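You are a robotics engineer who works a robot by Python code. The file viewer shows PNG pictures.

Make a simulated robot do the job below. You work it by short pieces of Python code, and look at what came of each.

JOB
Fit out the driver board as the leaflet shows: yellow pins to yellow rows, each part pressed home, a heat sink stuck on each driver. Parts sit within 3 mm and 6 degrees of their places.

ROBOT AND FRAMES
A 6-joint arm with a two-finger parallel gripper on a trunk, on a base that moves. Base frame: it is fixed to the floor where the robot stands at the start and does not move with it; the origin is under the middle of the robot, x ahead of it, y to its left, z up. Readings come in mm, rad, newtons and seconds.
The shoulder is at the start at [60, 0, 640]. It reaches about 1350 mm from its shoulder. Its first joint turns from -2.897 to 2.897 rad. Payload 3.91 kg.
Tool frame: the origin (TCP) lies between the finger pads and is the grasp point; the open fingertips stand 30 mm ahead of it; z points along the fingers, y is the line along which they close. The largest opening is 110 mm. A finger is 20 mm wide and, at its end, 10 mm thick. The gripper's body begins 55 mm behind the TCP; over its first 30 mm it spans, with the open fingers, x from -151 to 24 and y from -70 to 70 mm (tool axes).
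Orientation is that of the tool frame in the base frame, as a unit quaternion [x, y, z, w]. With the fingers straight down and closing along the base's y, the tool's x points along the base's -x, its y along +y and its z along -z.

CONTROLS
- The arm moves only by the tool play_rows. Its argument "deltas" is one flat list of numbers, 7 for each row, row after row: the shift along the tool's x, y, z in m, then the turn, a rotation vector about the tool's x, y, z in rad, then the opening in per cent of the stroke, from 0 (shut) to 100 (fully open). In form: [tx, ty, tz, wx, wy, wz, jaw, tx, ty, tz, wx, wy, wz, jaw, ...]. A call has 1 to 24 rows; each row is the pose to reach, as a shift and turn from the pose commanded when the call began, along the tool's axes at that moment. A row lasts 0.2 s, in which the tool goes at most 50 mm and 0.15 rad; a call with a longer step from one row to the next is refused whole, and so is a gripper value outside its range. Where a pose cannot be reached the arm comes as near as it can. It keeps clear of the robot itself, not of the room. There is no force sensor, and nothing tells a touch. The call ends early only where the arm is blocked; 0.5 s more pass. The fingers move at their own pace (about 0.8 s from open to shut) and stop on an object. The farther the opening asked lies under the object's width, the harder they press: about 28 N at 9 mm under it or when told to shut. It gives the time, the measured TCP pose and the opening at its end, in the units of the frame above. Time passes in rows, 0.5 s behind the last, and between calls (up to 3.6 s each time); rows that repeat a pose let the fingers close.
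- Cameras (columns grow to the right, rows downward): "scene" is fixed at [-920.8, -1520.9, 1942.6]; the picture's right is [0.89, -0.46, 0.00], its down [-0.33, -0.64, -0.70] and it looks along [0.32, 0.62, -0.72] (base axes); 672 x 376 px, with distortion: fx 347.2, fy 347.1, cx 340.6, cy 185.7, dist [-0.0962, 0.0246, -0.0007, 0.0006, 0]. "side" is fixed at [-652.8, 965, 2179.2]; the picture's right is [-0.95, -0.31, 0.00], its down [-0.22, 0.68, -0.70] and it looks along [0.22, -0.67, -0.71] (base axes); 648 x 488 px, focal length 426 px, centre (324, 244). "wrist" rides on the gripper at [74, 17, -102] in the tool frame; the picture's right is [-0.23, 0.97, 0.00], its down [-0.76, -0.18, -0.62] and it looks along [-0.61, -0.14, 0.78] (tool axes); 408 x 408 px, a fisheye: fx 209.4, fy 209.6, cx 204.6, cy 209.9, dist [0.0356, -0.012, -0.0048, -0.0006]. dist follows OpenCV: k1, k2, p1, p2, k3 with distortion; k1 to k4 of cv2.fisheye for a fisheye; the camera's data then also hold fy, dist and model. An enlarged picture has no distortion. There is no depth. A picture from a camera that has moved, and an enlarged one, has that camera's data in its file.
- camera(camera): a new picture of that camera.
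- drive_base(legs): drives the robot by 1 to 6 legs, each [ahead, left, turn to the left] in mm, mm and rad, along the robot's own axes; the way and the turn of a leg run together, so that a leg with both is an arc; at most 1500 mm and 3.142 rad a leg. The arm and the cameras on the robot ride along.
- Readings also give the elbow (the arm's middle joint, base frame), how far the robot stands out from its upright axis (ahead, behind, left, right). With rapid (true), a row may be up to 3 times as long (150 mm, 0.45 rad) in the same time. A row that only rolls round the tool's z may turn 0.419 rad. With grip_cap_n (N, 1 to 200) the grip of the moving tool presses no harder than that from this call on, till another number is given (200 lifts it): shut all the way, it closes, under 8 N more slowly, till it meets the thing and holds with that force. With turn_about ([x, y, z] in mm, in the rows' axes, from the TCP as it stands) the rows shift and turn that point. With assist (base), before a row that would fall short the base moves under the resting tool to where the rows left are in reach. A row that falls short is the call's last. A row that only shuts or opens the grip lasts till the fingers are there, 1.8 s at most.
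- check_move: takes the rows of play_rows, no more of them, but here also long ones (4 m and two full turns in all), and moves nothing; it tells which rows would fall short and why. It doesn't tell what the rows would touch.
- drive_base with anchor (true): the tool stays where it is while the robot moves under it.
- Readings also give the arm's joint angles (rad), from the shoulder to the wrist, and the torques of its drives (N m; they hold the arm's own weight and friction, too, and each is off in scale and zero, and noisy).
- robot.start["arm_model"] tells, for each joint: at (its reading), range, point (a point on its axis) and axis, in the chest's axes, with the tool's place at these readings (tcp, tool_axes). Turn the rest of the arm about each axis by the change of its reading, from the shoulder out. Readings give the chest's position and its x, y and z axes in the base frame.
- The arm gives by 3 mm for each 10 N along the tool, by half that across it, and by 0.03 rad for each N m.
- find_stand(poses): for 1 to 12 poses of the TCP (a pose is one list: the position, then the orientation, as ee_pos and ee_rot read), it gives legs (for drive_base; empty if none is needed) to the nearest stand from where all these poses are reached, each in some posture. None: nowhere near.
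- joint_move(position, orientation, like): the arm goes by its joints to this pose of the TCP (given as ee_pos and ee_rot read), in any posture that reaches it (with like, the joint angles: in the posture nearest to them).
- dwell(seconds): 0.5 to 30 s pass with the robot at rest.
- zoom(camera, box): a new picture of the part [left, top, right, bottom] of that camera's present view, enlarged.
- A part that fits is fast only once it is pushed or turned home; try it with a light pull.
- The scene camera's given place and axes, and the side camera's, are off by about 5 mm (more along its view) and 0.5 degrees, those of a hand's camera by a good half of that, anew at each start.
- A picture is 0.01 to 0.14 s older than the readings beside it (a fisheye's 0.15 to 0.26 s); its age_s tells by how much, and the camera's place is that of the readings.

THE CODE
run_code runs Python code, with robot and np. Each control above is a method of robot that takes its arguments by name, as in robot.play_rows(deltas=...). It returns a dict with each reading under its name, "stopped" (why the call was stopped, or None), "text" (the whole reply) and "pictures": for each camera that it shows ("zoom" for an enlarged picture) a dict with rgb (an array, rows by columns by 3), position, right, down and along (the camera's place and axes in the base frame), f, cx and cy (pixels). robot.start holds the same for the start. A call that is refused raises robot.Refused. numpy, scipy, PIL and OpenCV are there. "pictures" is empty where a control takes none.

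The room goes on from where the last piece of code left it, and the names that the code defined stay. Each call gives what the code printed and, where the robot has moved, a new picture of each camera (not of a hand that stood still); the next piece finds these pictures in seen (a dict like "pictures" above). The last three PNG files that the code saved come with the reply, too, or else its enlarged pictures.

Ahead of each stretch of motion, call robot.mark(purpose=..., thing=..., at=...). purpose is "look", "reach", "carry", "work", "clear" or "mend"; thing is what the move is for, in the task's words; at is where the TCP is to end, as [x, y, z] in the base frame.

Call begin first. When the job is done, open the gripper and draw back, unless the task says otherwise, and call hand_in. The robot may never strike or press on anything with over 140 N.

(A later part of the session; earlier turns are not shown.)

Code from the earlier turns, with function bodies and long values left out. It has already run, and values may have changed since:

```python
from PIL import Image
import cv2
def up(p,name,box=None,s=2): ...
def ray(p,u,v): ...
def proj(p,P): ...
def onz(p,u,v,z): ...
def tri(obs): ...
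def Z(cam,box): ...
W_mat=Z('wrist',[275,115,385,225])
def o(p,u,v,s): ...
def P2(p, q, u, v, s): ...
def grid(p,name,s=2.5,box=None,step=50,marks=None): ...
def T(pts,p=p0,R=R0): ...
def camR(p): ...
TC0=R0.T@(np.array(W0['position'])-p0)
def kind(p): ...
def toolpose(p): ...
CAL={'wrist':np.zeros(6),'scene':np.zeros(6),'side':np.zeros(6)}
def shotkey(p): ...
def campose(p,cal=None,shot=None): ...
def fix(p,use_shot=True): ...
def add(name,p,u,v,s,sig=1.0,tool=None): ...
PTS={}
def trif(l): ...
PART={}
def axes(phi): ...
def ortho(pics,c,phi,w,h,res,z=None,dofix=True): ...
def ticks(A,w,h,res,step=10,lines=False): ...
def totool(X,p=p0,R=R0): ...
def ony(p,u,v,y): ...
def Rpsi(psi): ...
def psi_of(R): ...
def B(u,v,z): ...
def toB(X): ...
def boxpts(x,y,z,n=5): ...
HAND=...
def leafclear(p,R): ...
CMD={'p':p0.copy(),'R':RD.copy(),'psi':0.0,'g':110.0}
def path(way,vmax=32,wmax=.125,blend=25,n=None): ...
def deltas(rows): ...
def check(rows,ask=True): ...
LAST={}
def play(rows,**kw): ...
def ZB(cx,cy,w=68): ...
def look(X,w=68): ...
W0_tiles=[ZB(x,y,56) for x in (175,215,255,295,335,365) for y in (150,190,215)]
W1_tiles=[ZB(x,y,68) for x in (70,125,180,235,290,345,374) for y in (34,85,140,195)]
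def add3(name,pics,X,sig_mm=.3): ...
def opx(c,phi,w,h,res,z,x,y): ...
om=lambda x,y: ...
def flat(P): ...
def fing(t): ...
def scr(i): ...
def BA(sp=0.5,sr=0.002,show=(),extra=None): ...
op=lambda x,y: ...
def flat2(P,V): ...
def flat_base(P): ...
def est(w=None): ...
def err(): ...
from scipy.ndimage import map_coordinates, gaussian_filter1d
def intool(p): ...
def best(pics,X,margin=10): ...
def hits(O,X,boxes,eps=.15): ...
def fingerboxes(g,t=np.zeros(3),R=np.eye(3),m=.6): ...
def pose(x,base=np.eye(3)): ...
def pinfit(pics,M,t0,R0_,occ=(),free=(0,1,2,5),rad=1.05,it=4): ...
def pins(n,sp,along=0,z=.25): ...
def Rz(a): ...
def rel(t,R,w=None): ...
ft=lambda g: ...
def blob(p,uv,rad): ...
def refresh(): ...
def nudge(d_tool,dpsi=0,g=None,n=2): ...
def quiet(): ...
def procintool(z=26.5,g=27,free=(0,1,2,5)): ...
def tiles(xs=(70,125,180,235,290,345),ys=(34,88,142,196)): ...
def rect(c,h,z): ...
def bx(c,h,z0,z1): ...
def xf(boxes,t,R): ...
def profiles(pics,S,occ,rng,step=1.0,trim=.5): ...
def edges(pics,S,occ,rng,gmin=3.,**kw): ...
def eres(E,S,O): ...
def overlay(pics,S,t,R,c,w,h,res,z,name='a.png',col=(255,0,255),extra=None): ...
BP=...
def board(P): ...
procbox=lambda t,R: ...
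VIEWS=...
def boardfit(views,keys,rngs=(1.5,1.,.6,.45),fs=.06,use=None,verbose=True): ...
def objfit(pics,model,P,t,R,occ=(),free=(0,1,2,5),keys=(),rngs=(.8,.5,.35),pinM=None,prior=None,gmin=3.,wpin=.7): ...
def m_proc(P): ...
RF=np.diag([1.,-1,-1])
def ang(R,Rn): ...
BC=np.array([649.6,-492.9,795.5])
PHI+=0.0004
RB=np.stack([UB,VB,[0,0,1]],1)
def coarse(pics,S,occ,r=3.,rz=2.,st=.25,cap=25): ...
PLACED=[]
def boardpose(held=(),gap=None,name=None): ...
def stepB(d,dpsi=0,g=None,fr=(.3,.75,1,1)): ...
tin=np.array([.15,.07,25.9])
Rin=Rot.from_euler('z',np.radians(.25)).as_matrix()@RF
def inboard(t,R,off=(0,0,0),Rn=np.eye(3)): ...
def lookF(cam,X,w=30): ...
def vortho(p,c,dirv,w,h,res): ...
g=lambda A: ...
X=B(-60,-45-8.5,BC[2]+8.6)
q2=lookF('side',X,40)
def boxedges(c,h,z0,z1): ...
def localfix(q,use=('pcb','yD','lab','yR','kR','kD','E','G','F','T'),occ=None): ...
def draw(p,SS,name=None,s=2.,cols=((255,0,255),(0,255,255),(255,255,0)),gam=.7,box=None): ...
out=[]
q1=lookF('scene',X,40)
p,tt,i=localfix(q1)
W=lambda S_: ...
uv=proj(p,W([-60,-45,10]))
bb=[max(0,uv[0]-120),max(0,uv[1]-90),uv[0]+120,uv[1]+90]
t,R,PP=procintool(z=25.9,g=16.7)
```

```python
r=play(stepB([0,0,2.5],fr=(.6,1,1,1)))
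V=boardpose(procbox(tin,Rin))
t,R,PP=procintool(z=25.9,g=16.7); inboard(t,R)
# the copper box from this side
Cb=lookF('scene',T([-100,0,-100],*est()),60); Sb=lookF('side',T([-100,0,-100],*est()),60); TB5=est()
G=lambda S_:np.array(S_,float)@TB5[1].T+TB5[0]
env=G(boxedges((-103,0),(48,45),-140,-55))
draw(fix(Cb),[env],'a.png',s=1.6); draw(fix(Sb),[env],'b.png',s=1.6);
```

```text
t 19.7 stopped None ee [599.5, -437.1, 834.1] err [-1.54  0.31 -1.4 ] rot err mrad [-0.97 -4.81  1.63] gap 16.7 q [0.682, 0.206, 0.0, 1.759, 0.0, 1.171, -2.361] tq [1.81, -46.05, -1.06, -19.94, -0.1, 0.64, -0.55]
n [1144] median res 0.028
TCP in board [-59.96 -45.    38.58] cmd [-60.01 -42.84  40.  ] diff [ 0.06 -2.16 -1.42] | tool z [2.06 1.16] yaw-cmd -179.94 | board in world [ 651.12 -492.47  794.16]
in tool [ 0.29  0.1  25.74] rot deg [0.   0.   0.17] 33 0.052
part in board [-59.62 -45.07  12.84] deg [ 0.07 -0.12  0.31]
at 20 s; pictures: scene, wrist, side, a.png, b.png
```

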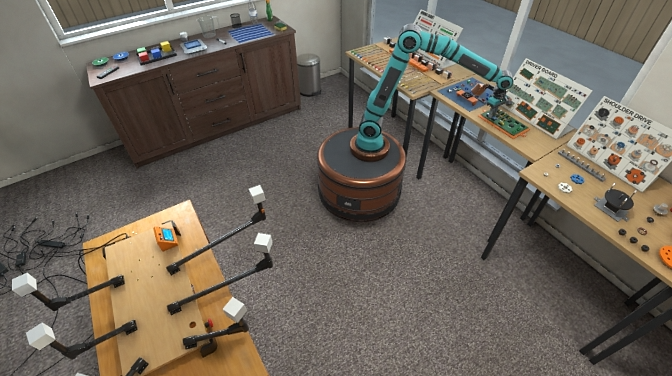

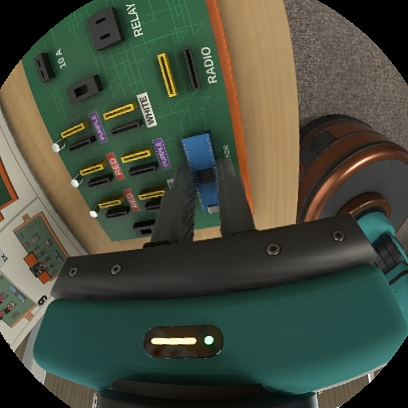

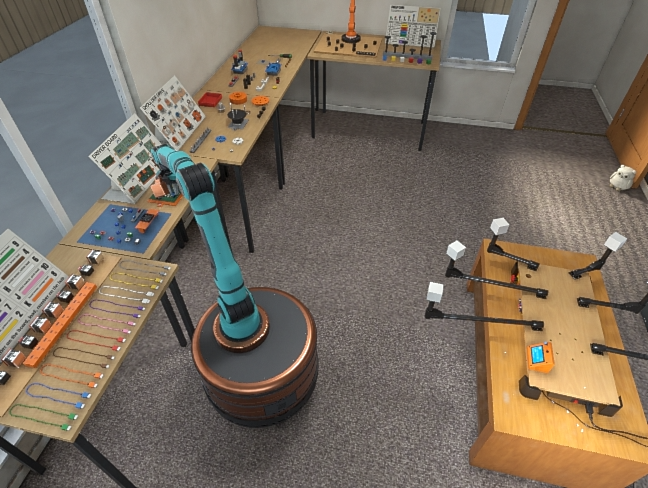

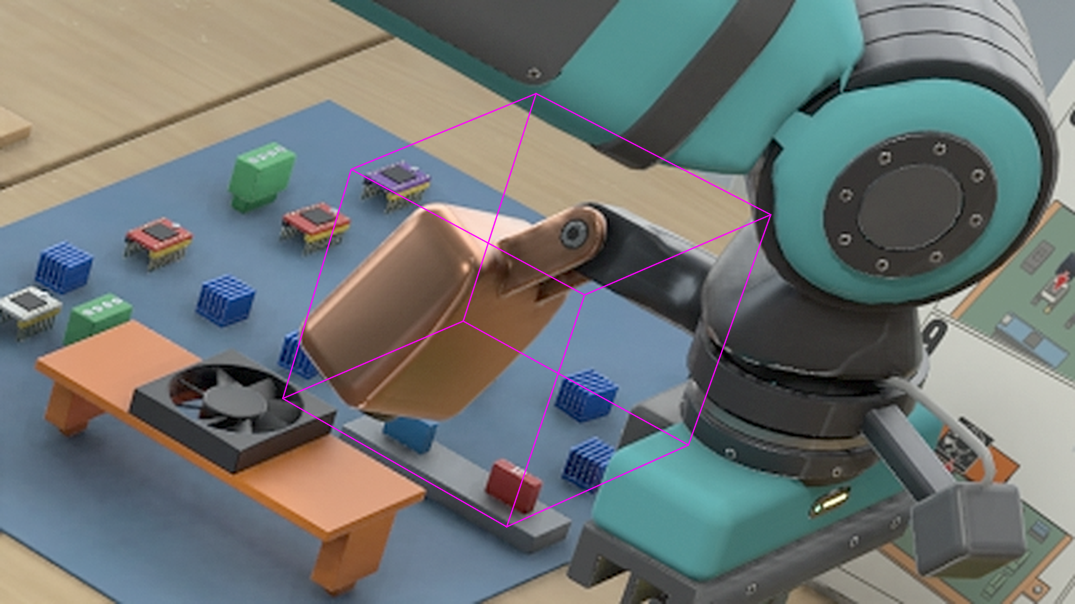

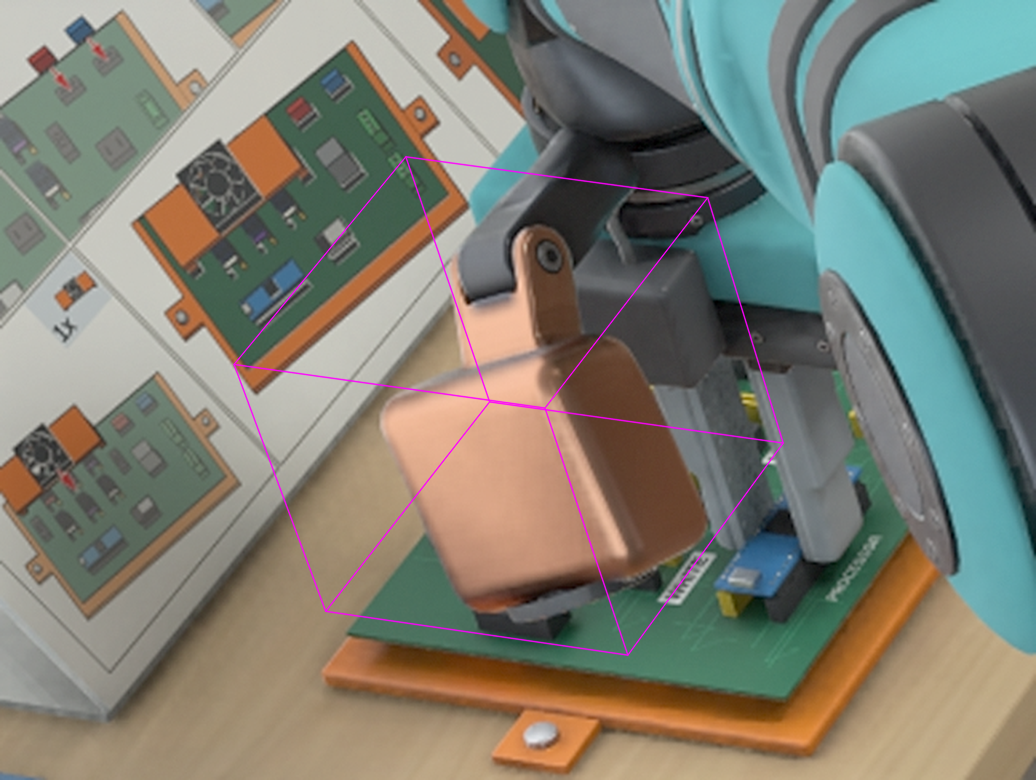

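```python
for n,(s_,c_) in dict(A=((385,415),(425,207)),B=((548,365),(468,265)),E=((625,570),(352,402)),F=((472,600),(303,338)),D=((706,532),(452,416)),scr=((548,256),(573,233))).items():
    X_,e=trif([(Sb,*s_,1.6),(Cb,*c_,1.6)]); print(n,totool(X_,*TB5),e)
print(toB(PTS['L_bl']),toB(PTS['L_tl']),toB(PTS['L_br']))
for n in PART: print(n,toB(PART[n]))
A=ortho(W1_tiles,PART['radio']+[0,0,0],PHI+np.radians(8),60,50,12,z=792); A2=ortho([W_mat]+W0_tiles,PART['radio'],PHI+np.radians(8),60,50,12,z=792)
Image.fromarray(np.hstack([ticks(A,60,50,12),ticks(A2,60,50,12)])).save('a.png')
```

```text
A [-147.35   -3.84 -119.15] [7.48, 7.48]
B [-111.64   21.79 -118.41] [2.54, 2.54]
E [-128.59   37.07  -63.65] [1.95, 1.95]
F [-163.47   16.44  -70.1 ] [9.0, 9.0]
D [-97.3   37.79 -64.43] [9.56, 9.56]
scr [ -85.71   12.4  -137.12] [0.14, 0.14]
[-155.88  130.02  785.86] [-158.15  281.88 1044.36] [262.91 131.77 785.41]
proc [-314.84  191.69  791.17]
radio [-407.59  -24.51  793.37]
dW1 [-408.06   23.16  791.98]
dR1 [-417.22  103.39  791.77]
dR2 [-392.75  163.    791.76]
dP1 [-397.56  213.32  791.53]
dP2 [-233.5   205.46  791.23]
dW2 [-217.62  150.41  791.46]
h1 [-423.95   58.37  793.38]
h2 [-373.14   92.42  793.07]
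h3 [-330.48   90.74  792.85]
h4 [-323.44  131.63  792.6 ]
h5 [-253.28  153.84  792.63]
h6 [-218.89  118.    792.43]
relay [-290.7   126.07  811.86]
fB [-265.46   70.57  800.85]
fR [-217.72   70.42  800.54]
t1 [-378.85   28.84  801.94]
t2 [-424.27  166.37  802.06]
fan [-281.72  -15.06  826.37]
at 20 s; pictures: a.png
```

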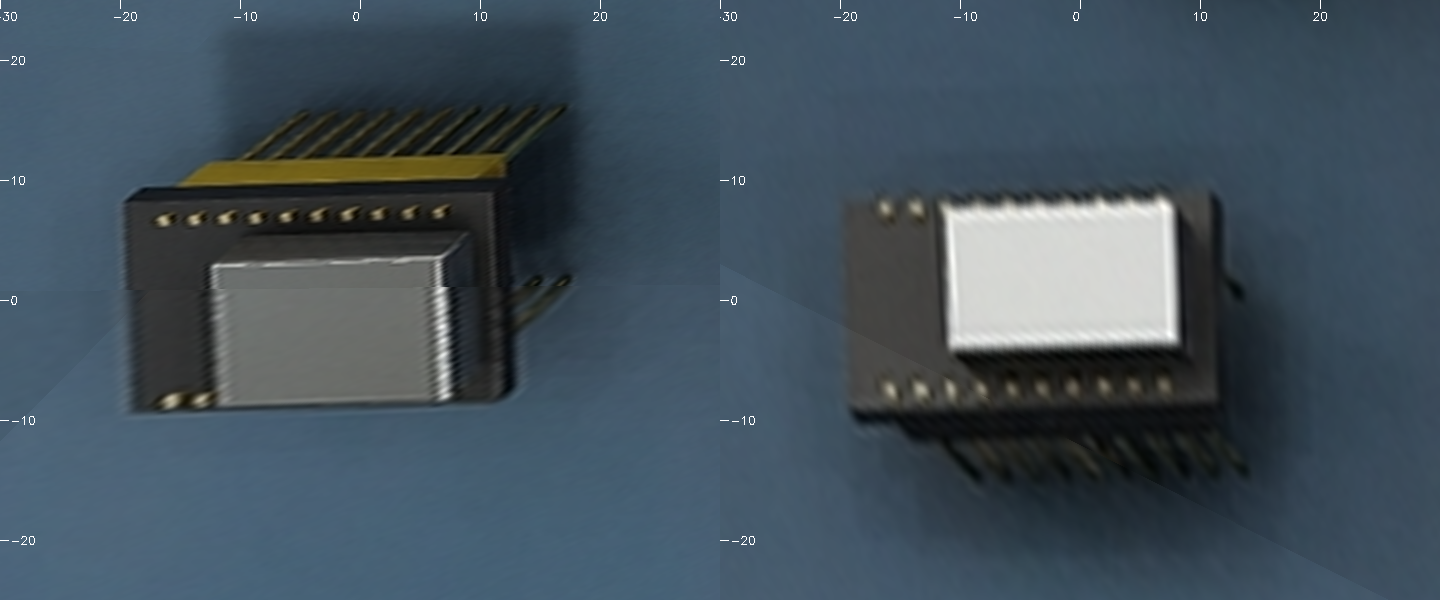

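```python
for nm,dl in (('dR1',0),('dP1',0),('dR2',0),('dW1',0)):
    P_=PART[nm]+[0,0,30]
    rows=np.array([[*B(-100,-45,900),PHI,30],[*(P_+[0,0,60]),PHI-np.pi/2,30],[*(P_+[0,0,30]),PHI-2.8,30],[*P_,PHI-np.pi,30]])
    print(nm,robot.check_move(deltas=deltas(rows))['text'])
# capacitor tops from the two wrist views
def inB(V,p): 
    q=dict(p); R=V['R'].T; q.update(position=R@(p['position']-V['t']),right=R@p['right'],down=R@p['down'],along=R@p['along']); return q
def m_cap(P):
    a=np.linspace(0,2*np.pi,17); c=np.c_[P['r']*np.cos(a),P['r']*np.sin(a),0*a]; return np.stack([c[:-1],c[1:]],1),[]
A=[overlay([inB(VIEWS[v],p) for p in VIEWS[v]['pics']],m_cap({'r':4})[0]+[-41,60,10],np.zeros(3),np.eye(3),(-41,58),30,24,20,10,None) for v in('W0','W4')]
Image.fromarray(np.hstack(A)).save('a.png')
print([inB(VIEWS[v],VIEWS[v]['pics'][0])['position'] for v in('W0','W4')])
```

```text
dR1 would fall short: row 2, 3, 4 (row 2: joint 6 at its end (1 is at the shoulder); short by 157.0 mm and 2.147 rad; another posture of the arm reaches the last pose; with assist the robot looks for a place from which the rows are in reach)
dP1 would fall short: row 2, 3, 4 (row 2: joint 6 at its end (1 is at the shoulder); short by 175.0 mm and 2.112 rad; another posture of the arm reaches the last pose; with assist the robot looks for a place from which the rows are in reach)
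dR2 would fall short: row 2, 3, 4 (row 2: joint 6 at its end (1 is at the shoulder); short by 162.0 mm and 2.147 rad; another posture of the arm reaches the last pose; with assist the robot looks for a place from which the rows are in reach)
dW1 would fall short: row 2, 3, 4 (row 2: joint 6 at its end (1 is at the shoulder); short by 144.0 mm and 2.182 rad; another posture of the arm reaches the last pose; with assist the robot looks for a place from which the rows are in reach)
[array([ -83.65, -287.92,  434.88]), array([ 11.63, -59.93, 159.18])]
at 20 s; pictures: scene, wrist, side, a.png
```

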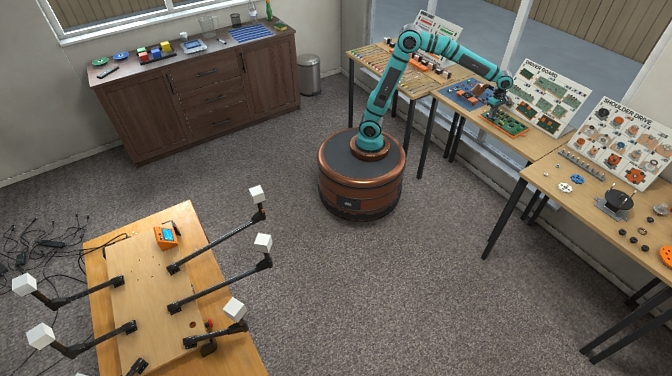

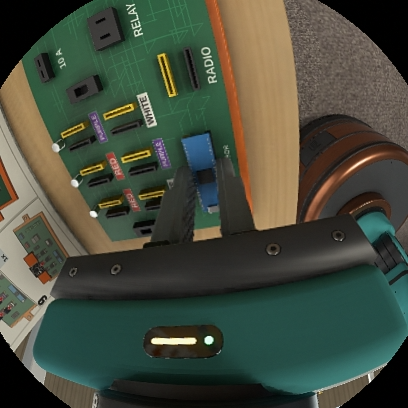

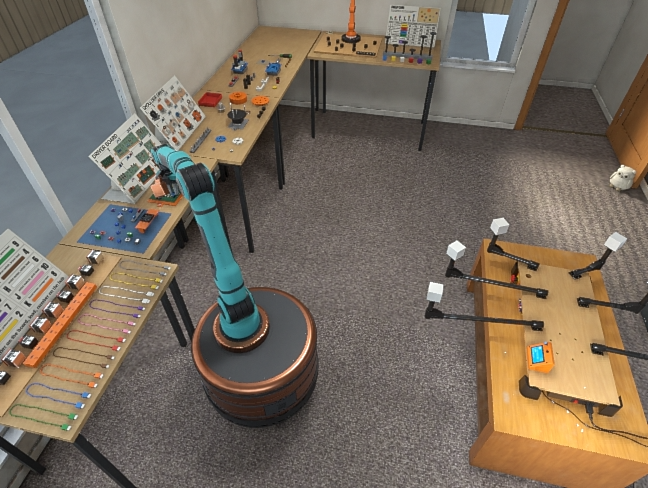

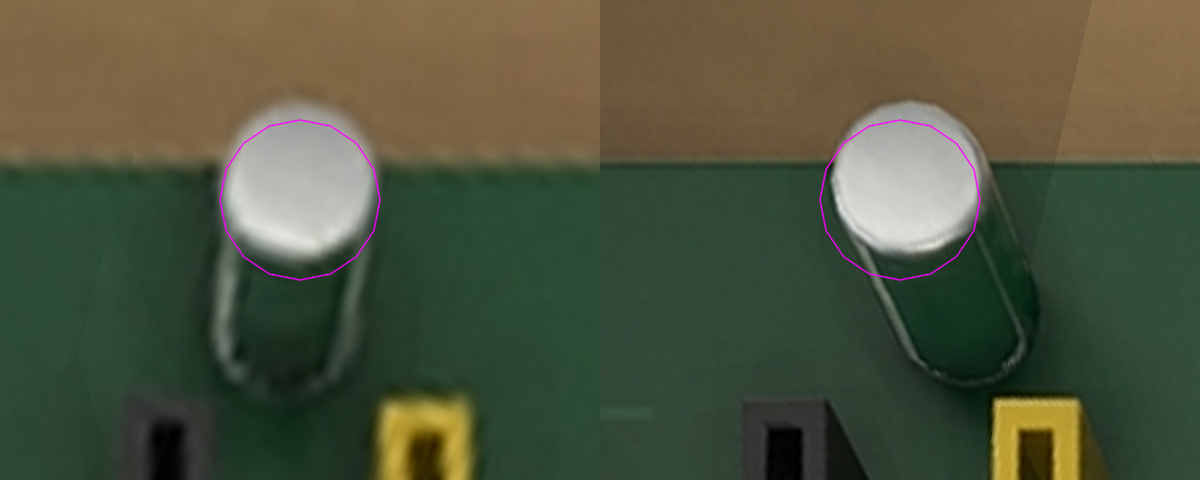

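```python
def deltas(rows):
    D=[]
    for r in rows: D+=list(CMD['R'].T@(r[:3]-CMD['p'])/1000)+[0,0,-(r[3]-CMD['psi'])]+[float(np.clip(r[4]/1.1,0,100))]
    return [float(x) for x in D]
HAND['cam']=boxpts((55,102),(-2,40),(-138,-88)); HAND['body']=boxpts((-26,26),(-58,58),(-110,-55))
PLACED.append(bx((-60,-45),(31,9),8.6,13.5))
MATSHIFT=np.array([0,0,1.0])
def here(g=None): return np.r_[CMD['p'],CMD['psi'],CMD['g'] if g is None else g]
def transit(tgt,psi,g,zt=None,rel_g=None,via=None,lift=None,drop=22,**kw):
    """(release,) rise, cross over, come straight down to tgt"""
    g0=CMD['g']; pre=[]
    if rel_g is not None: pre=[here(rel_g)]; CMD['g']=rel_g
    zt=zt or max(CMD['p'][2]+35,tgt[2]+drop)
    way=[(np.r_[CMD['p'][:2],zt],CMD['psi'],CMD['g'])]+(via or [])+[(np.r_[tgt[:2],max(zt,tgt[2]+drop)],psi,g),(tgt,psi,g)]
    rows=path(way,blend=[max(8,zt-CMD['p'][2]-(lift or 14))]+[60]*len(via or [])+[max(zt-tgt[2],drop)*.7],**kw); CMD['g']=g0
    rows=np.vstack(pre+[rows[:-1]]+[rows[-1:]]); 
    # a slow, straight last stretch
    last=rows[-1].copy(); mid=last.copy(); mid[2]+=1.0
    return np.vstack([rows[:-1],mid,last,last])
def playlong(rows,**kw):
    if len(rows)<=24: return play(rows,**kw)
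    raise ValueError('too many rows %d'%len(rows))
Ur,Vr=axes(PHI+np.radians(9.5)); PR=PART['radio']-4.6*Ur; PR[2]=792.5
ERRM=np.array([-1.6,2.1,2.0])
rows=transit(PR+[0,0,30+12]-ERRM,PHI+np.radians(99.5),28,zt=882,rel_g=27); check(rows); print(rows)
robot.mark(purpose='reach',thing='radio',at=[float(x) for x in PR+[0,0,26.5]])
r=playlong(rows)
def around(t,w=68,n=1,d=0):
    return [intool(look(T(np.array(t)+[s*d,0,0],*est()),w)) for s in((0,) if n==1 else(-1,1))]
t,R=rel(PR,Rz(PHI+np.radians(9.5-90))); print(t); PP=around(t); grid(PP[0],'a.png')
```

```text
rows 21 max step 27.9 mm 0.013 rad leaflet {'body': 152, 'box': 161, 'cam': 185, 'wrist': 191}
every row is in reach
[[ 601.04 -437.41  835.5     1.68   27.  ]
 [ 601.04 -437.41  841.15    1.68   27.  ]
 [ 601.02 -436.93  856.73    1.68   27.  ]
 [ 600.54 -426.17  876.47    1.68   27.03]
 [ 599.37 -400.02  882.      1.69   27.11]
 [ 598.13 -372.15  882.      1.71   27.19]
 [ 596.88 -344.28  882.      1.72   27.27]
 [ 595.63 -316.41  882.      1.73   27.35]
 [ 594.39 -288.54  882.      1.74   27.43]
 [ 593.14 -260.67  882.      1.76   27.5 ]
 [ 591.89 -232.8   882.      1.77   27.58]
 [ 590.65 -204.93  882.      1.78   27.66]
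 [ 589.4  -177.06  882.      1.79   27.74]
 [ 588.16 -149.19  882.      1.81   27.82]
 [ 586.91 -121.32  881.98    1.82   27.9 ]
 [ 585.79  -96.27  873.53    1.83   27.97]
 [ 585.4   -87.64  852.86    1.84   28.  ]
 [ 585.39  -87.38  837.67    1.84   28.  ]
 [ 585.39  -87.38  833.5     1.84   28.  ]
 [ 585.39  -87.38  832.5     1.84   28.  ]
 [ 585.39  -87.38  832.5     1.84   28.  ]]
t 24.3 stopped None ee [583.3, -88.3, 835.0] err [-2.09 -0.92  2.5 ] rot err mrad [ 1.79  0.09 -4.42] gap 27.6 q [0.168, -0.052, 0.0, 2.065, 0.003, 1.131, -2.002] tq [0.12, -23.86, -0.49, -19.19, -0.09, -0.09, -0.55]
[-3.8   0.2  42.19]
at 24 s; pictures: scene, wrist, side, a.png
```

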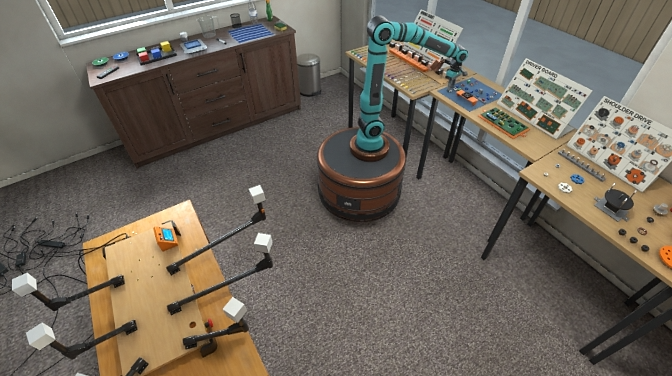

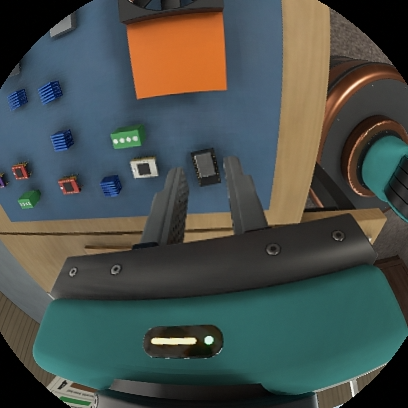

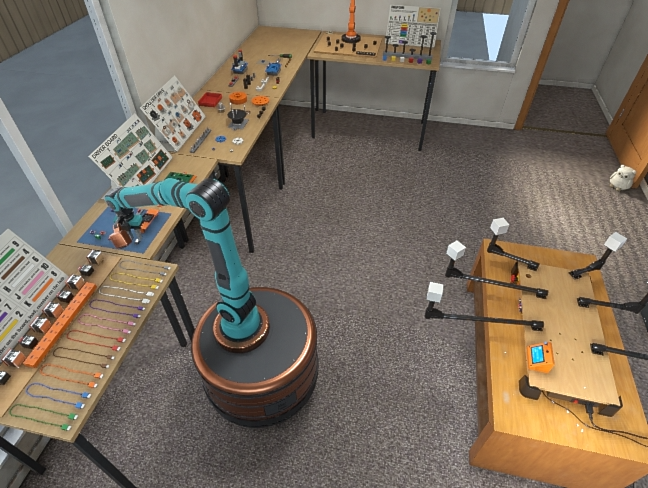

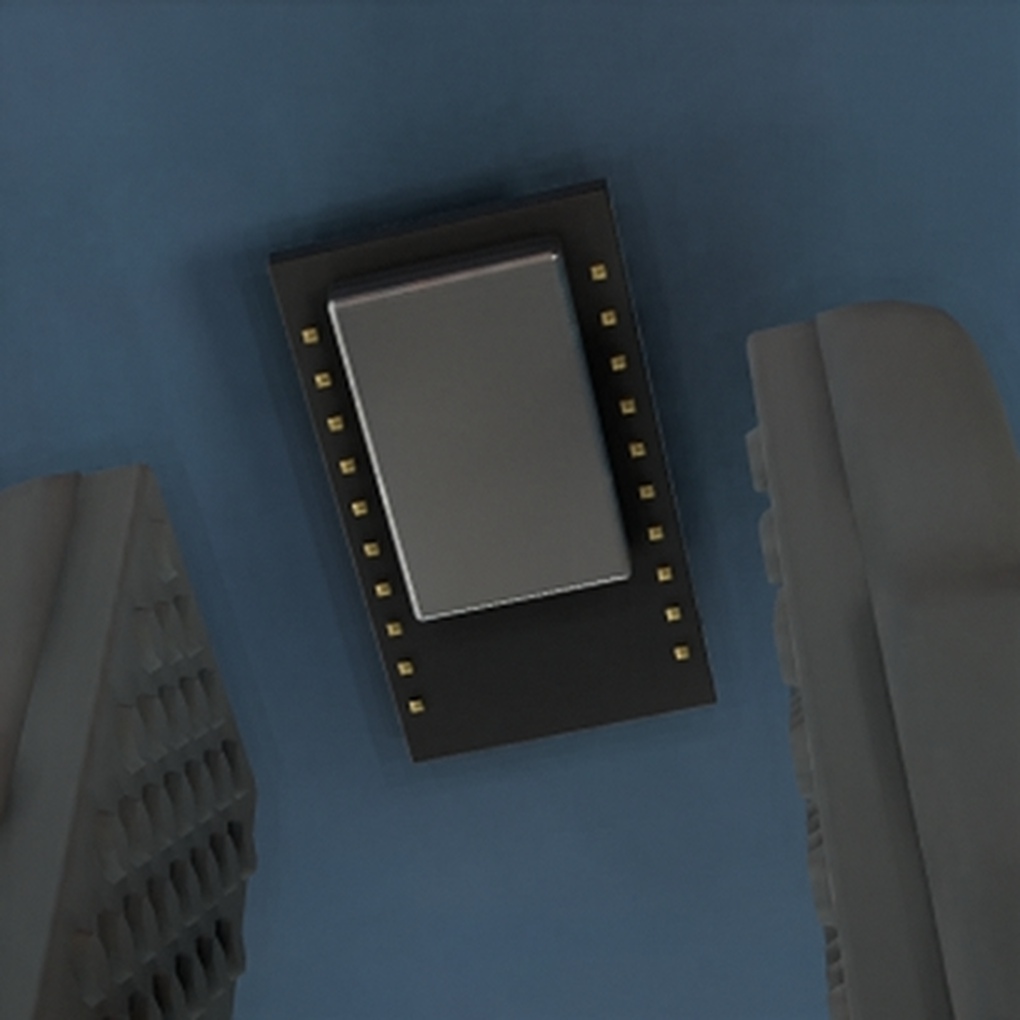

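```python
def sil(c,h,z0,z1,O):
    """outline edges of a box as seen from O (model frame), without vertical ones"""
    top=rect(c,h,z1); bot=rect(c,h,z0); vis=[O[1]<c[1]-h[1],O[0]>c[0]+h[0],O[1]>c[1]+h[1],O[0]<c[0]-h[0]]
    return [b if v else a for a,b,v in zip(top,bot,vis)]
OC=TC0+CAL['wrist'][:3]
def m_radio(O):
    return lambda P:(np.array(sil((0,0),(P['l'],P['w']),-1.6,0,O),float),[bx((0,0),(P['l'],P['w']),-1.6,0),bx((2.5,0),(9.2,5.8),0,2.5)])
PRA=dict(l=15.5,w=9.); MR=pins(10,15.24,z=.75)
def modfit(PP,mf,P,M,t,R,g,co=3.,keys=(),free=(0,1,2,5),show=None,m=.2):
    t=np.array(t,float); occ=fingerboxes(g,m=m)
    if co:
        best_=None
        S,Bx=mf(R.T@(OC-t))(P); t=t+coarse(PP,S@R.T+t,occ,r=co,rz=0)
    model=mf(R.T@(OC-t))
    t,R,i=objfit(PP,model,P,t,R,occ,free=(0,1,5),rngs=(1.,.7))
    t,R,i=objfit(PP,model,P,t,R,occ,free=free,keys=keys,pinM=M,rngs=(.6,.4,.35))
    if show: overlay(PP,model(i['P'])[0],t,R,(0,0),*show,0,extra=[(p-[.3,0,0],p+[.3,0,0]) for p in M] if M is not None else None)
    return t,R,i
t,R,i=modfit(PP,m_radio,PRA,MR,t,RF,27.6,keys=['l','w'],show=(44,30,20)); print(t,ang(R,RF),i)
print(pinfit(PP,MR,t,R)[0])
W6=LAST['w']; T6=tiles(xs=(34,88,142,196),ys=(34,88,142,196)); R6=(t,R)
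```

```text
[ 52.01  42.01 -64.85] [0.   0.   0.24] {'P': {'l': np.float64(3.6927291825290753), 'w': np.float64(31.441723550211375)}, 'n': 10, 'np': 0, 'med': 0.0098714499593132, 'sd': array([0.31, 0.01, 0.15, 0.01, 0.05, 0.01])}
Traceback (most recent call last):
  File "code37", line 21, in <module>
    print(pinfit(PP,MR,t,R)[0])
          ~~~~~~^^^^^^^^^^^
  File "code17", line 42, in pinfit
    sol=least_squares(f,x[free],loss='soft_l1',f_scale=.05); x[free]=sol.x
  File "code17", line 41, in f
    return np.concatenate([(proj(pics[i],X[j])-b)/s for j,i,b,s in D])
           ~~~~~~~~~~~~~~^^^^^^^^^^^^^^^^^^^^^^^^^^^^^^^^^^^^^^^^^^^^^
ValueError: need at least one array to concatenate
at 24 s; pictures: a.png
```

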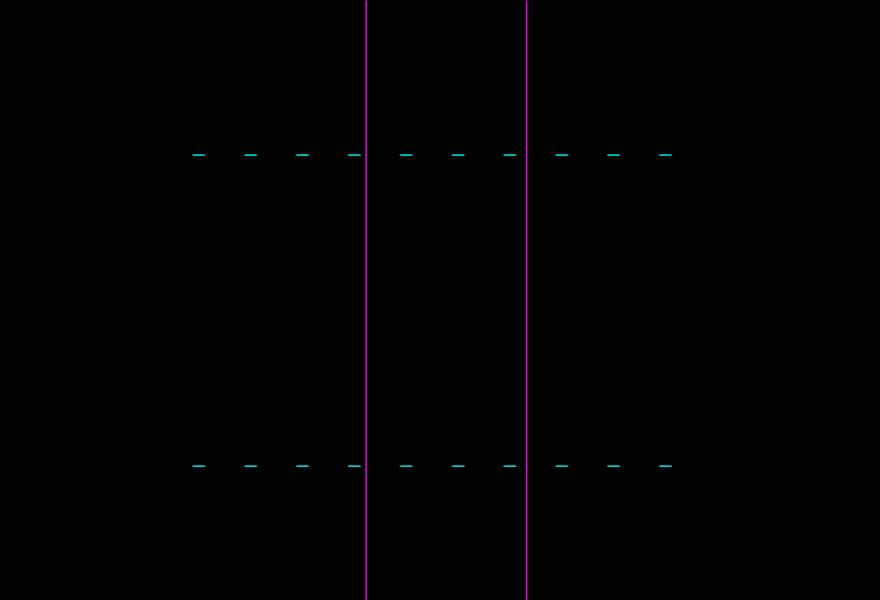

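```python
t,R=rel(PR,Rz(PHI+np.radians(9.5-90)))
t,R,i=modfit(PP,m_radio,PRA,MR,t,RF,27.6,co=6,keys=['l','w'],show=(44,30,20)); print(t,ang(R,RF),i)
print(pinfit(PP,MR,t,R)[0])
W6=LAST['w']; T6=tiles(xs=(34,88,142,196),ys=(34,88,142,196)); R6=(t,R)
overlay(PP,m_radio(R.T@(OC-t))(i['P'])[0],t,R,(0,0),44,30,20,0);
```

```text
[ 52.01  42.01 -64.85] [0.   0.   0.24] {'P': {'l': np.float64(3.6927291825290753), 'w': np.float64(31.441723550211375)}, 'n': 10, 'np': 0, 'med': 0.0098714499593132, 'sd': array([0.31, 0.01, 0.15, 0.01, 0.05, 0.01])}
Traceback (most recent call last):
  File "code38", line 4, in <module>
    print(pinfit(PP,MR,t,R)[0])
          ~~~~~~^^^^^^^^^^^
  File "code17", line 42, in pinfit
    sol=least_squares(f,x[free],loss='soft_l1',f_scale=.05); x[free]=sol.x
  File "code17", line 41, in f
    return np.concatenate([(proj(pics[i],X[j])-b)/s for j,i,b,s in D])
           ~~~~~~~~~~~~~~^^^^^^^^^^^^^^^^^^^^^^^^^^^^^^^^^^^^^^^^^^^^^
ValueError: need at least one array to concatenate
at 24 s; pictures: a.png
```

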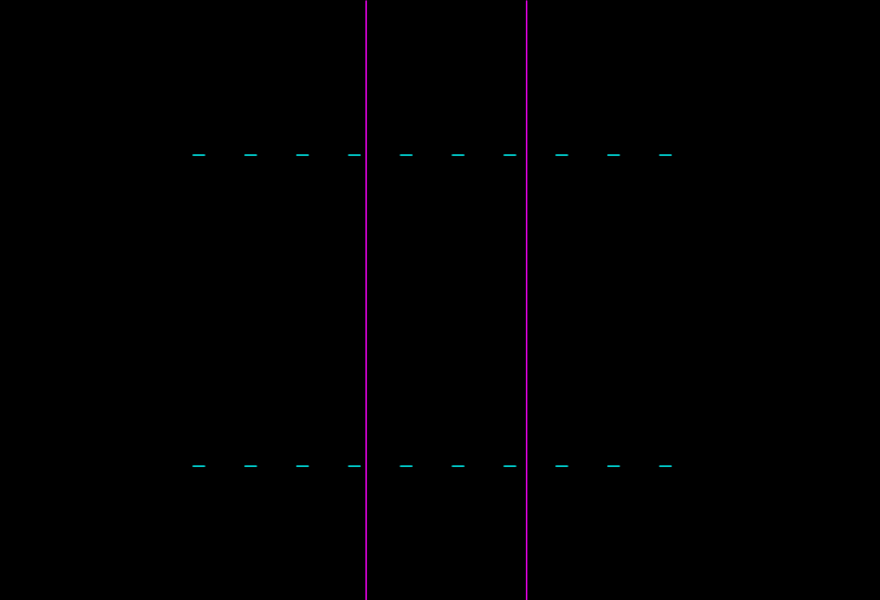

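```python
t,R=rel(PR,Rz(PHI+np.radians(9.5-90))); mdl=m_radio(RF.T@(OC-t)); S_=mdl(PRA)[0]; occ=fingerboxes(27.6,m=.2)
d=coarse(PP,S_@RF.T+t,occ,r=3,rz=0); print(t,d); t=t+d
t1,R1,i=objfit(PP,mdl,PRA,t,RF,occ,free=(0,1,5),rngs=(1.,.7)); print(t1,i)
overlay(PP,S_,t1,R1,(0,0),44,30,20,0,extra=[(p-[.3,0,0],p+[.3,0,0]) for p in MR]);
```

```text
[-3.8   0.2  42.19] [2. 3. 0.]
[-1.79  2.98 42.19] {'P': {'l': 15.5, 'w': 9.0}, 'n': 34, 'np': 0, 'med': 0.008367112401123113, 'sd': array([0.01, 0.01, 0.  ])}
at 24 s; pictures: a.png
```

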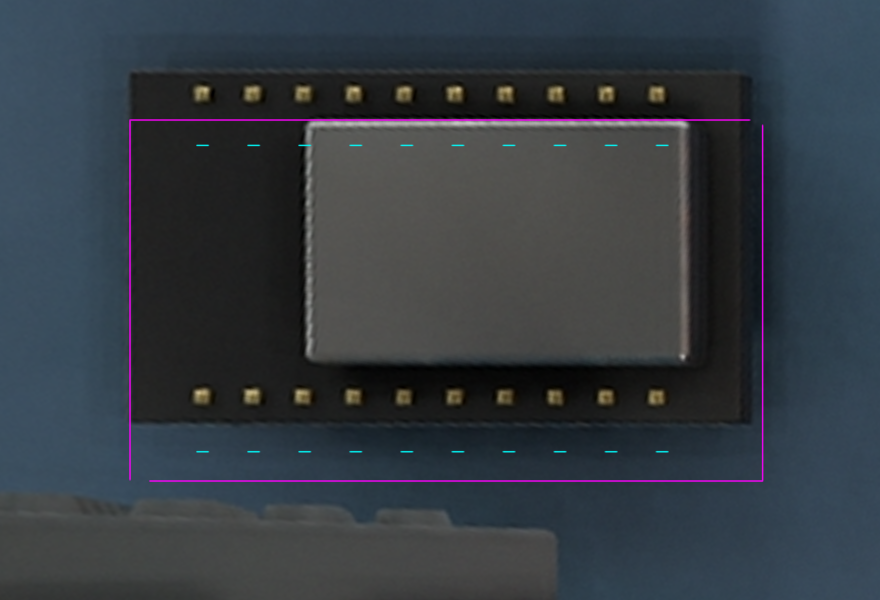

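```python
from scipy.ndimage import gaussian_filter
def pincoarse(PP,M,t,R,occ,r=6.,dyaw=4.,rz=2.):
    p=PP[0]; A=p['rgb'].astype(float); s=p['f']/((t-p['position'])@p['along'])
    D=gaussian_filter(A,(.25*s,.25*s,0)); Bg=gaussian_filter(A,(.8*s,.8*s,0))
    bg=np.stack([cv2.medianBlur(p['rgb'][...,c].copy(),int(s*1.1)*2+1) for c in range(3)],-1).astype(float)+3
    b=bg/np.linalg.norm(bg,axis=2,keepdims=True); gold=np.array([190,165,90.]); v=gold-(b@gold)[...,None]*b; v/=np.linalg.norm(v,axis=2,keepdims=True)+1e-9
    G=np.clip(((D-Bg)*v).sum(2),-4,10); bst=(-1e9,)
    g=np.array([[a,b_,0] for a in np.arange(-r,r+.01,.2) for b_ in np.arange(-r,r+.01,.2)])
    for ya in np.arange(-dyaw,dyaw+.01,1.):
        Rr=Rz(np.radians(ya))@R; X=M@Rr.T+t; X=X[~hits(OC,X,occ)]
        for dz in np.arange(-rz,rz+.01,2.):
            uv=proj(p,X[None]+g[:,None]+[0,0,dz]); sc=map_coordinates(G,[uv[...,1],uv[...,0]],order=1).mean(1); j=sc.argmax()
            if sc[j]>bst[0]: bst=(sc[j],t+g[j]+[0,0,dz],Rr)
    return bst[1],bst[2]
def modfit(PP,mf,P,M,t,R,g,co=5.,keys=(),free=(0,1,2,5),show=None,m=.2,dyaw=3.):
    t=np.array(t,float); occ=fingerboxes(g,m=m)
    if co: t,R=pincoarse(PP,M,t,R,occ,r=co,dyaw=dyaw)
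    model=mf(R.T@(OC-t)); t,R,j=pinfit(PP,M,t,R,occ=occ+xf(model(P)[1][1:],t,R),rad=1.0); tp=t.copy()
    t,R,i=objfit(PP,model,P,t,R,occ,free=free,keys=keys,pinM=M,rngs=(.6,.4,.35) if keys else (.4,.3)); i['tp']=tp; i['prms']=j['rms']
    if show: overlay(PP,model(i['P'])[0],t,R,(0,0),*show,0,extra=[(p-[.3,0,0],p+[.3,0,0]) for p in M])
    return t,R,i
PRA=dict(l=15.2,w=8.9)
t,R=rel(PR,Rz(PHI+np.radians(9.5-90)))
t,R,i=modfit(PP,m_radio,PRA,MR,t,RF,27.6,keys=['l','w'],show=(44,30,20)); print(t,ang(R,RF),i)
W6=LAST['w']; T6=tiles(xs=(34,88,142,196),ys=(34,88,142,196)); R6=(t,R)
overlay(PP,m_radio(R.T@(OC-t))(i['P'])[0],t,R,(0,0),44,30,20,0);
```

```text
[-2.67  0.19 43.66] [ 0.    0.   -0.12] {'P': {'l': np.float64(15.528991723795595), 'w': np.float64(8.769474076151958)}, 'n': 56, 'np': 20, 'med': 0.017078939038212254, 'sd': array([0.11, 0.03, 0.22, 0.  , 0.03, 0.02]), 'tp': array([-2.68,  0.15, 43.71]), 'prms': 0.012488507900282856}
at 24 s; pictures: a.png
```

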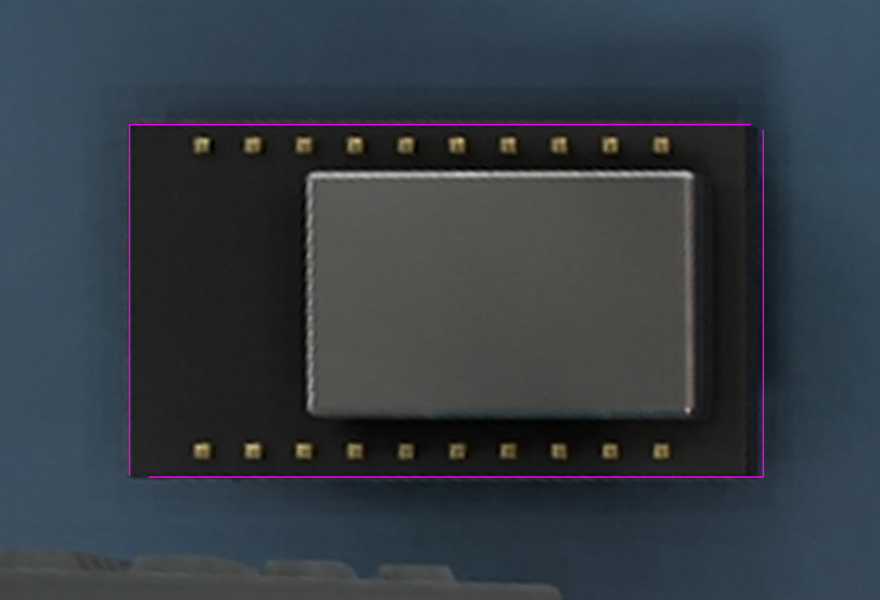

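```python
PRA={k:float(v) for k,v in i['P'].items()}
def stepT(d,dpsi=0,g=None,fr=(.3,.7,.94,1,1),lat=(.55,1,1,1,1)):
    """step given in the tool's axes; the sideways part is done early"""
    D=CMD['R']@np.array(d,float); out=[]
    for f,l in zip(fr,lat): out.append(np.r_[CMD['p'][:2]+D[:2]*l,CMD['p'][2]+D[2]*f,CMD['psi']+dpsi*l,CMD['g'] if g is None else CMD['g']+(g-CMD['g'])*l])
    return np.array(out)
r=play(stepT(t-[0,0,26.5]))
PP=around([0,0,26.5]); t,R,i=modfit(PP,m_radio,PRA,MR,[0,0,26.5],RF,27.6,co=2); print(t,ang(R,RF),i['tp'],i['med']); quiet()
```

```text
t 25.5 stopped None ee [583.9, -85.0, 817.2] err [-0.61 -0.15  1.86] rot err mrad [ 1.65  1.74 -4.15] gap 27.6 q [0.162, -0.042, 0.0, 2.089, 0.003, 1.096, -1.997] tq [1.07, -24.09, -1.24, -18.09, -0.03, -0.12, -0.7]
[ 0.67  0.83 25.93] [ 0.    0.   -0.15] [ 0.61  0.8  26.05] 0.012941564957671365
at 25 s; pictures: scene, wrist, side, a.png
```

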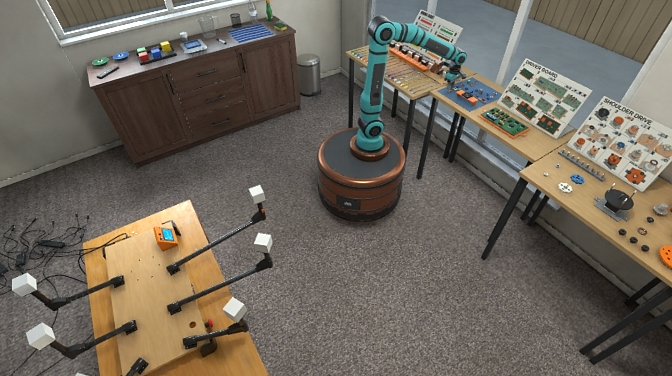

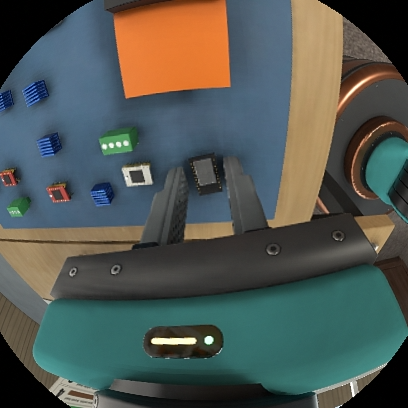

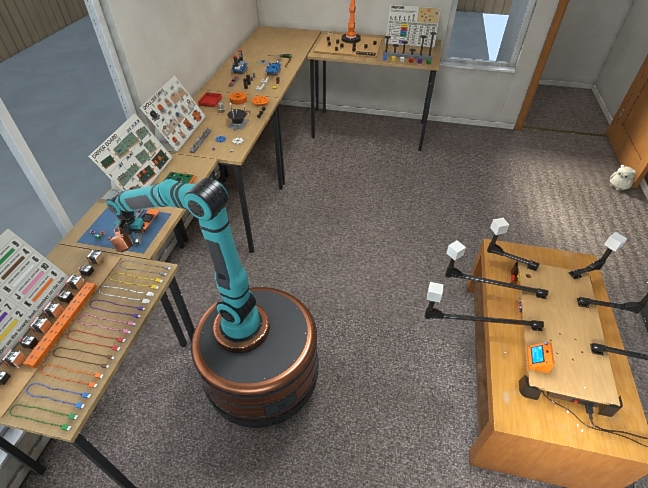

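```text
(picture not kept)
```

```python
def closeon(d,g,gmid):
    a=np.r_[CMD['p']+CMD['R']@np.array(d,float),CMD['psi'],gmid]; b=a.copy(); b[4]=(gmid+g)/2; c=a.copy(); c[4]=g
    return np.array([a,b,c])
r=play(closeon([.3,.5,-.7],8,22))
PP=around([0,0,26.5]); t,R,i=modfit(PP,m_radio,PRA,MR,[0,0,26.3],RF,r['finger_gap'],co=2,show=(44,30,20)); print(t,ang(R,RF),i['tp'],i['med'],i['np'])
```

```text
t 26.8 stopped None ee [583.0, -86.3, 818.5] err [-1.11 -1.03  2.46] rot err mrad [-1.25 -2.51 -1.63] gap 16.5 q [0.162, -0.047, 0.0, 2.091, 0.0, 1.093, -1.995] tq [0.29, -24.3, -1.44, -17.85, -0.22, 0.08, -0.58]
[ 1.29  0.05 26.1 ] [ 0.    0.   -0.15] [ 1.21  0.05 26.26] 0.021819209090752426 15
at 27 s; pictures: scene, wrist, side, a.png
```

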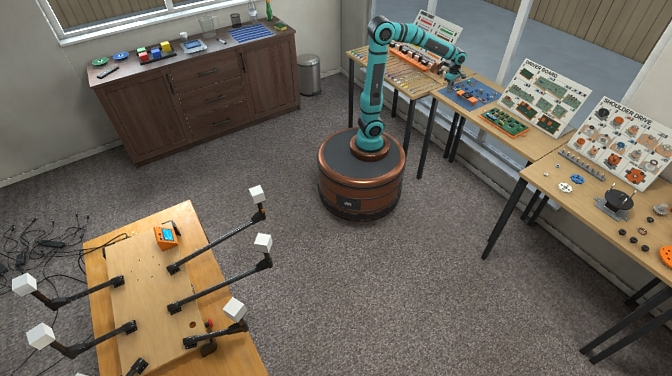

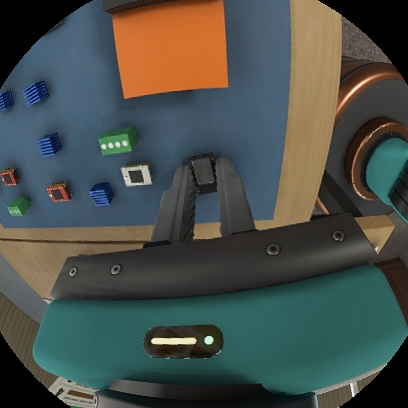

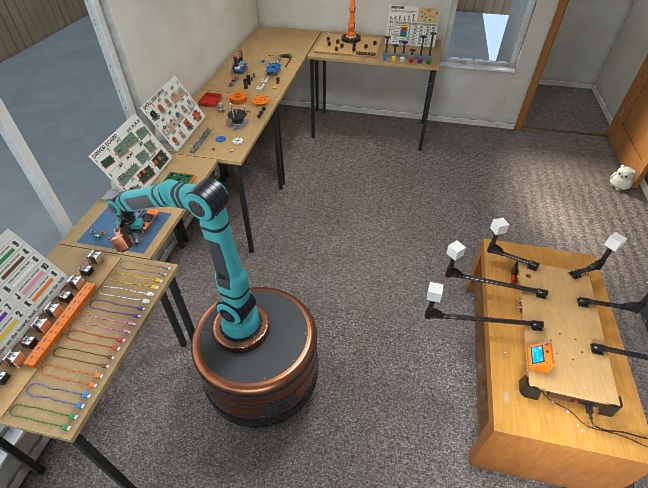

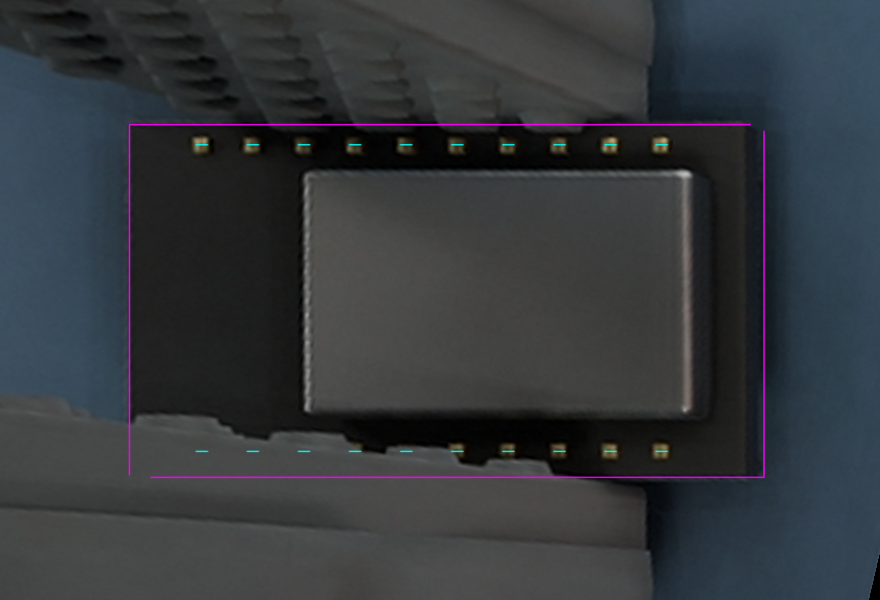

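```python
DIFF=np.array([-.1,-2.0,2.7])
def cmdfor(u,v,z,tin,psi):
    """command that brings the held point tin to (u,v,z) on the board"""
    return B(u,v,BC[2]+z)-Rpsi(psi)@np.array(tin,float)-RB@DIFF
tin,Rin=t,R; ps=PHI+np.radians(90.05)
rows=transit(cmdfor(12,-45,8.6+6+10.1,tin,ps),ps,8,zt=884); check(rows,False)
robot.mark(purpose='carry',thing='radio',at=[float(x) for x in B(12,-45,834)])
r=playlong(rows)
def heldbox(t,R,h,z0=-10.5,z1=3): return [(t+R@np.array([0,0,(z0+z1)/2]),R,np.array([h[0]+.5,h[1]+.5,(z1-z0)/2]))]
PP=around(tin); tin,Rin,i=modfit(PP,m_radio,PRA,MR,tin,Rin,r['finger_gap'],co=1,dyaw=0); print(tin,ang(Rin,RF),i['tp'],i['med'],i['np'])
V=boardpose(heldbox(tin,Rin,(15.5,9))); X,a=inboard(tin,Rin,(0,0,-10.1))
def showB(c,w=110,h=70,res=10,z=8.6,S=None,name='a.png'):
    V=VIEWS['now']; return overlay(V['pics'],board(BP)[0] if S is None else S,V['t'],V['R'],c,w,h,res,z,name)
showB((-20,-35),150,80,8);
```

```text
rows 22 max step 29.3 mm 0.011 rad leaflet {'body': 156, 'box': 165, 'cam': 180, 'wrist': 192}
t 31.3 stopped None ee [607.5, -509.0, 845.4] err [-0.43 -1.1   1.8 ] rot err mrad [-2.1   1.79  4.21] gap 16.5 q [0.75, 0.288, 0.0, 1.628, -0.003, 1.222, -2.423] tq [1.66, -45.84, -0.71, -18.34, -0.19, -0.11, -0.46]
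[ 0.62 -0.14 27.15] [ 0.    0.   -0.15] [ 1.11  0.02 26.39] 0.02886643309308011 16
n [608] median res 0.03
TCP in board [ 12.79 -44.62  49.37] cmd [ 10.81 -42.95  48.1 ] diff [ 1.97 -1.67  1.28] | tool z [ 2.3  -1.96] yaw-cmd -179.89 | board in world [ 649.58 -491.22  794.  ]
part in board [ 13.49 -44.55  12.12] deg [-0.11 -0.13  0.31]
at 31 s; pictures: scene, wrist, side, a.png
```

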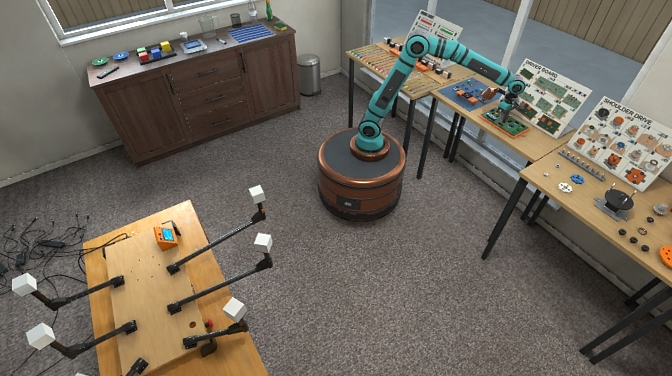

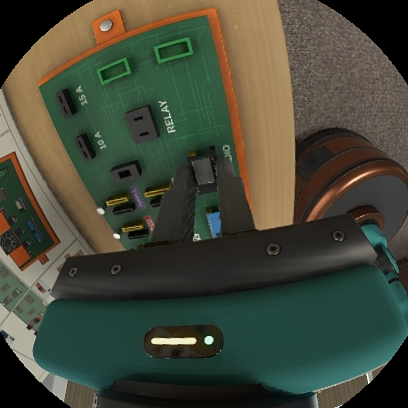

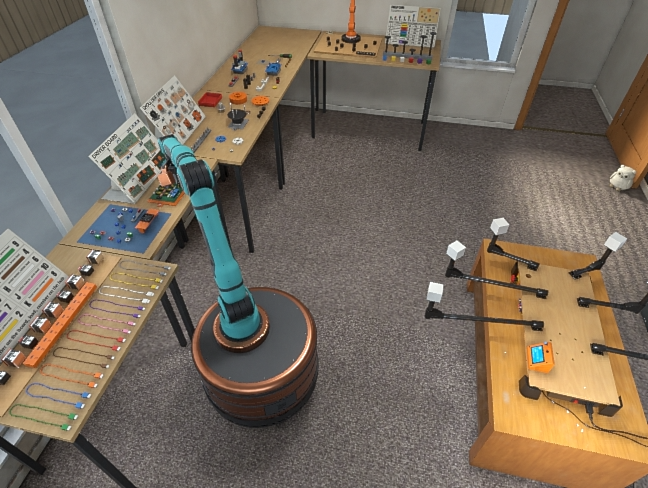

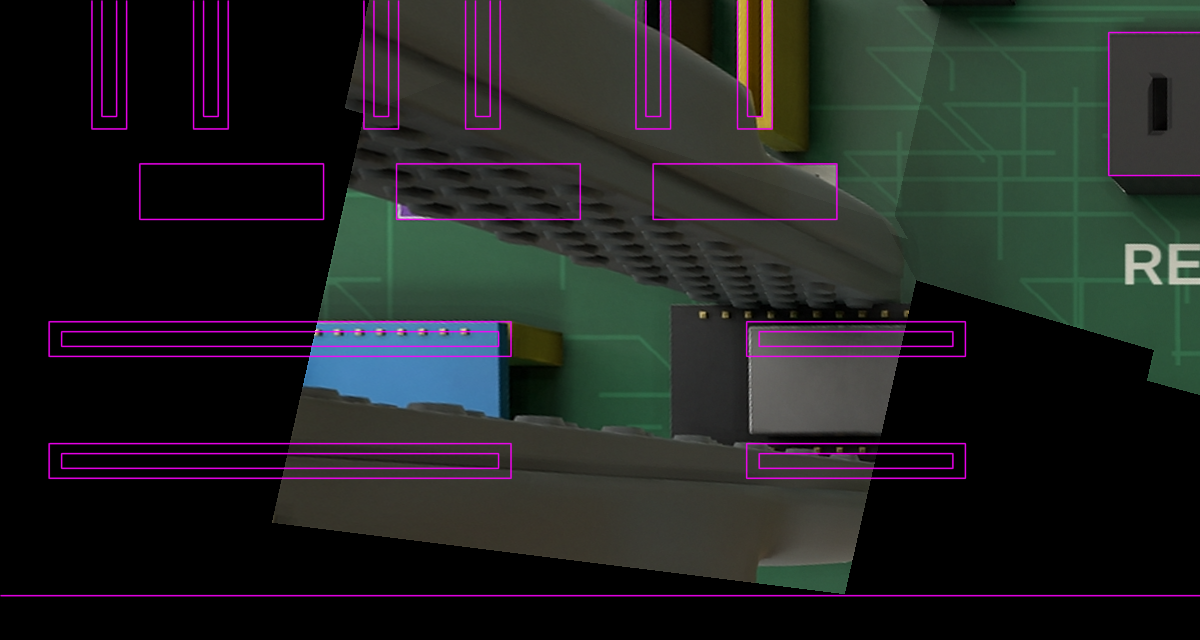

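```python
tin=np.array([1.22,.05,26.2]); X,a=inboard(tin,Rin,(0,0,-10.1))
def stepB2(d,dpsi=0,fr=(.3,.75,1,1),lat=(.55,1,1,1)):
    D=RB@np.array(d,float)
    return np.array([np.r_[CMD['p'][:2]+D[:2]*l,CMD['p'][2]+D[2]*f,CMD['psi']+dpsi*l,CMD['g']] for f,l in zip(fr,lat)])
r=play(stepB2(np.array([12,-45,10.8])-X,-np.radians(a[2])))
V=boardpose(heldbox(tin,Rin,(15.5,9))); X,a=inboard(tin,Rin,(0,0,-10.1))
PP=around([8,0,32],80); overlay(PP,board(BP)[0],V['t'],V['R'],(14,-45),50,36,18,8.6);
```

```text
part in board [ 14.09 -44.73  13.08] deg [-0.11 -0.13  0.31]
t 32.3 stopped None ee [606.1, -505.3, 842.0] err [-1.36  0.54  0.68] rot err mrad [-2.57  1.6   1.15] gap 16.5 q [0.745, 0.283, 0.0, 1.641, -0.003, 1.216, -2.41] tq [0.57, -45.83, -2.01, -18.52, -0.29, -0.01, -0.48]
n [646] median res 0.029
TCP in board [  8.7  -45.83  46.35] cmd [  8.72 -43.22  45.82] diff [-0.02 -2.62  0.53] | tool z [ 1.49 -2.41] yaw-cmd 179.92 | board in world [ 650.49 -491.04  795.4 ]
part in board [  9.98 -45.98  10.06] deg [-0.14 -0.09 -0.19]
at 32 s; pictures: scene, wrist, side, a.png
```

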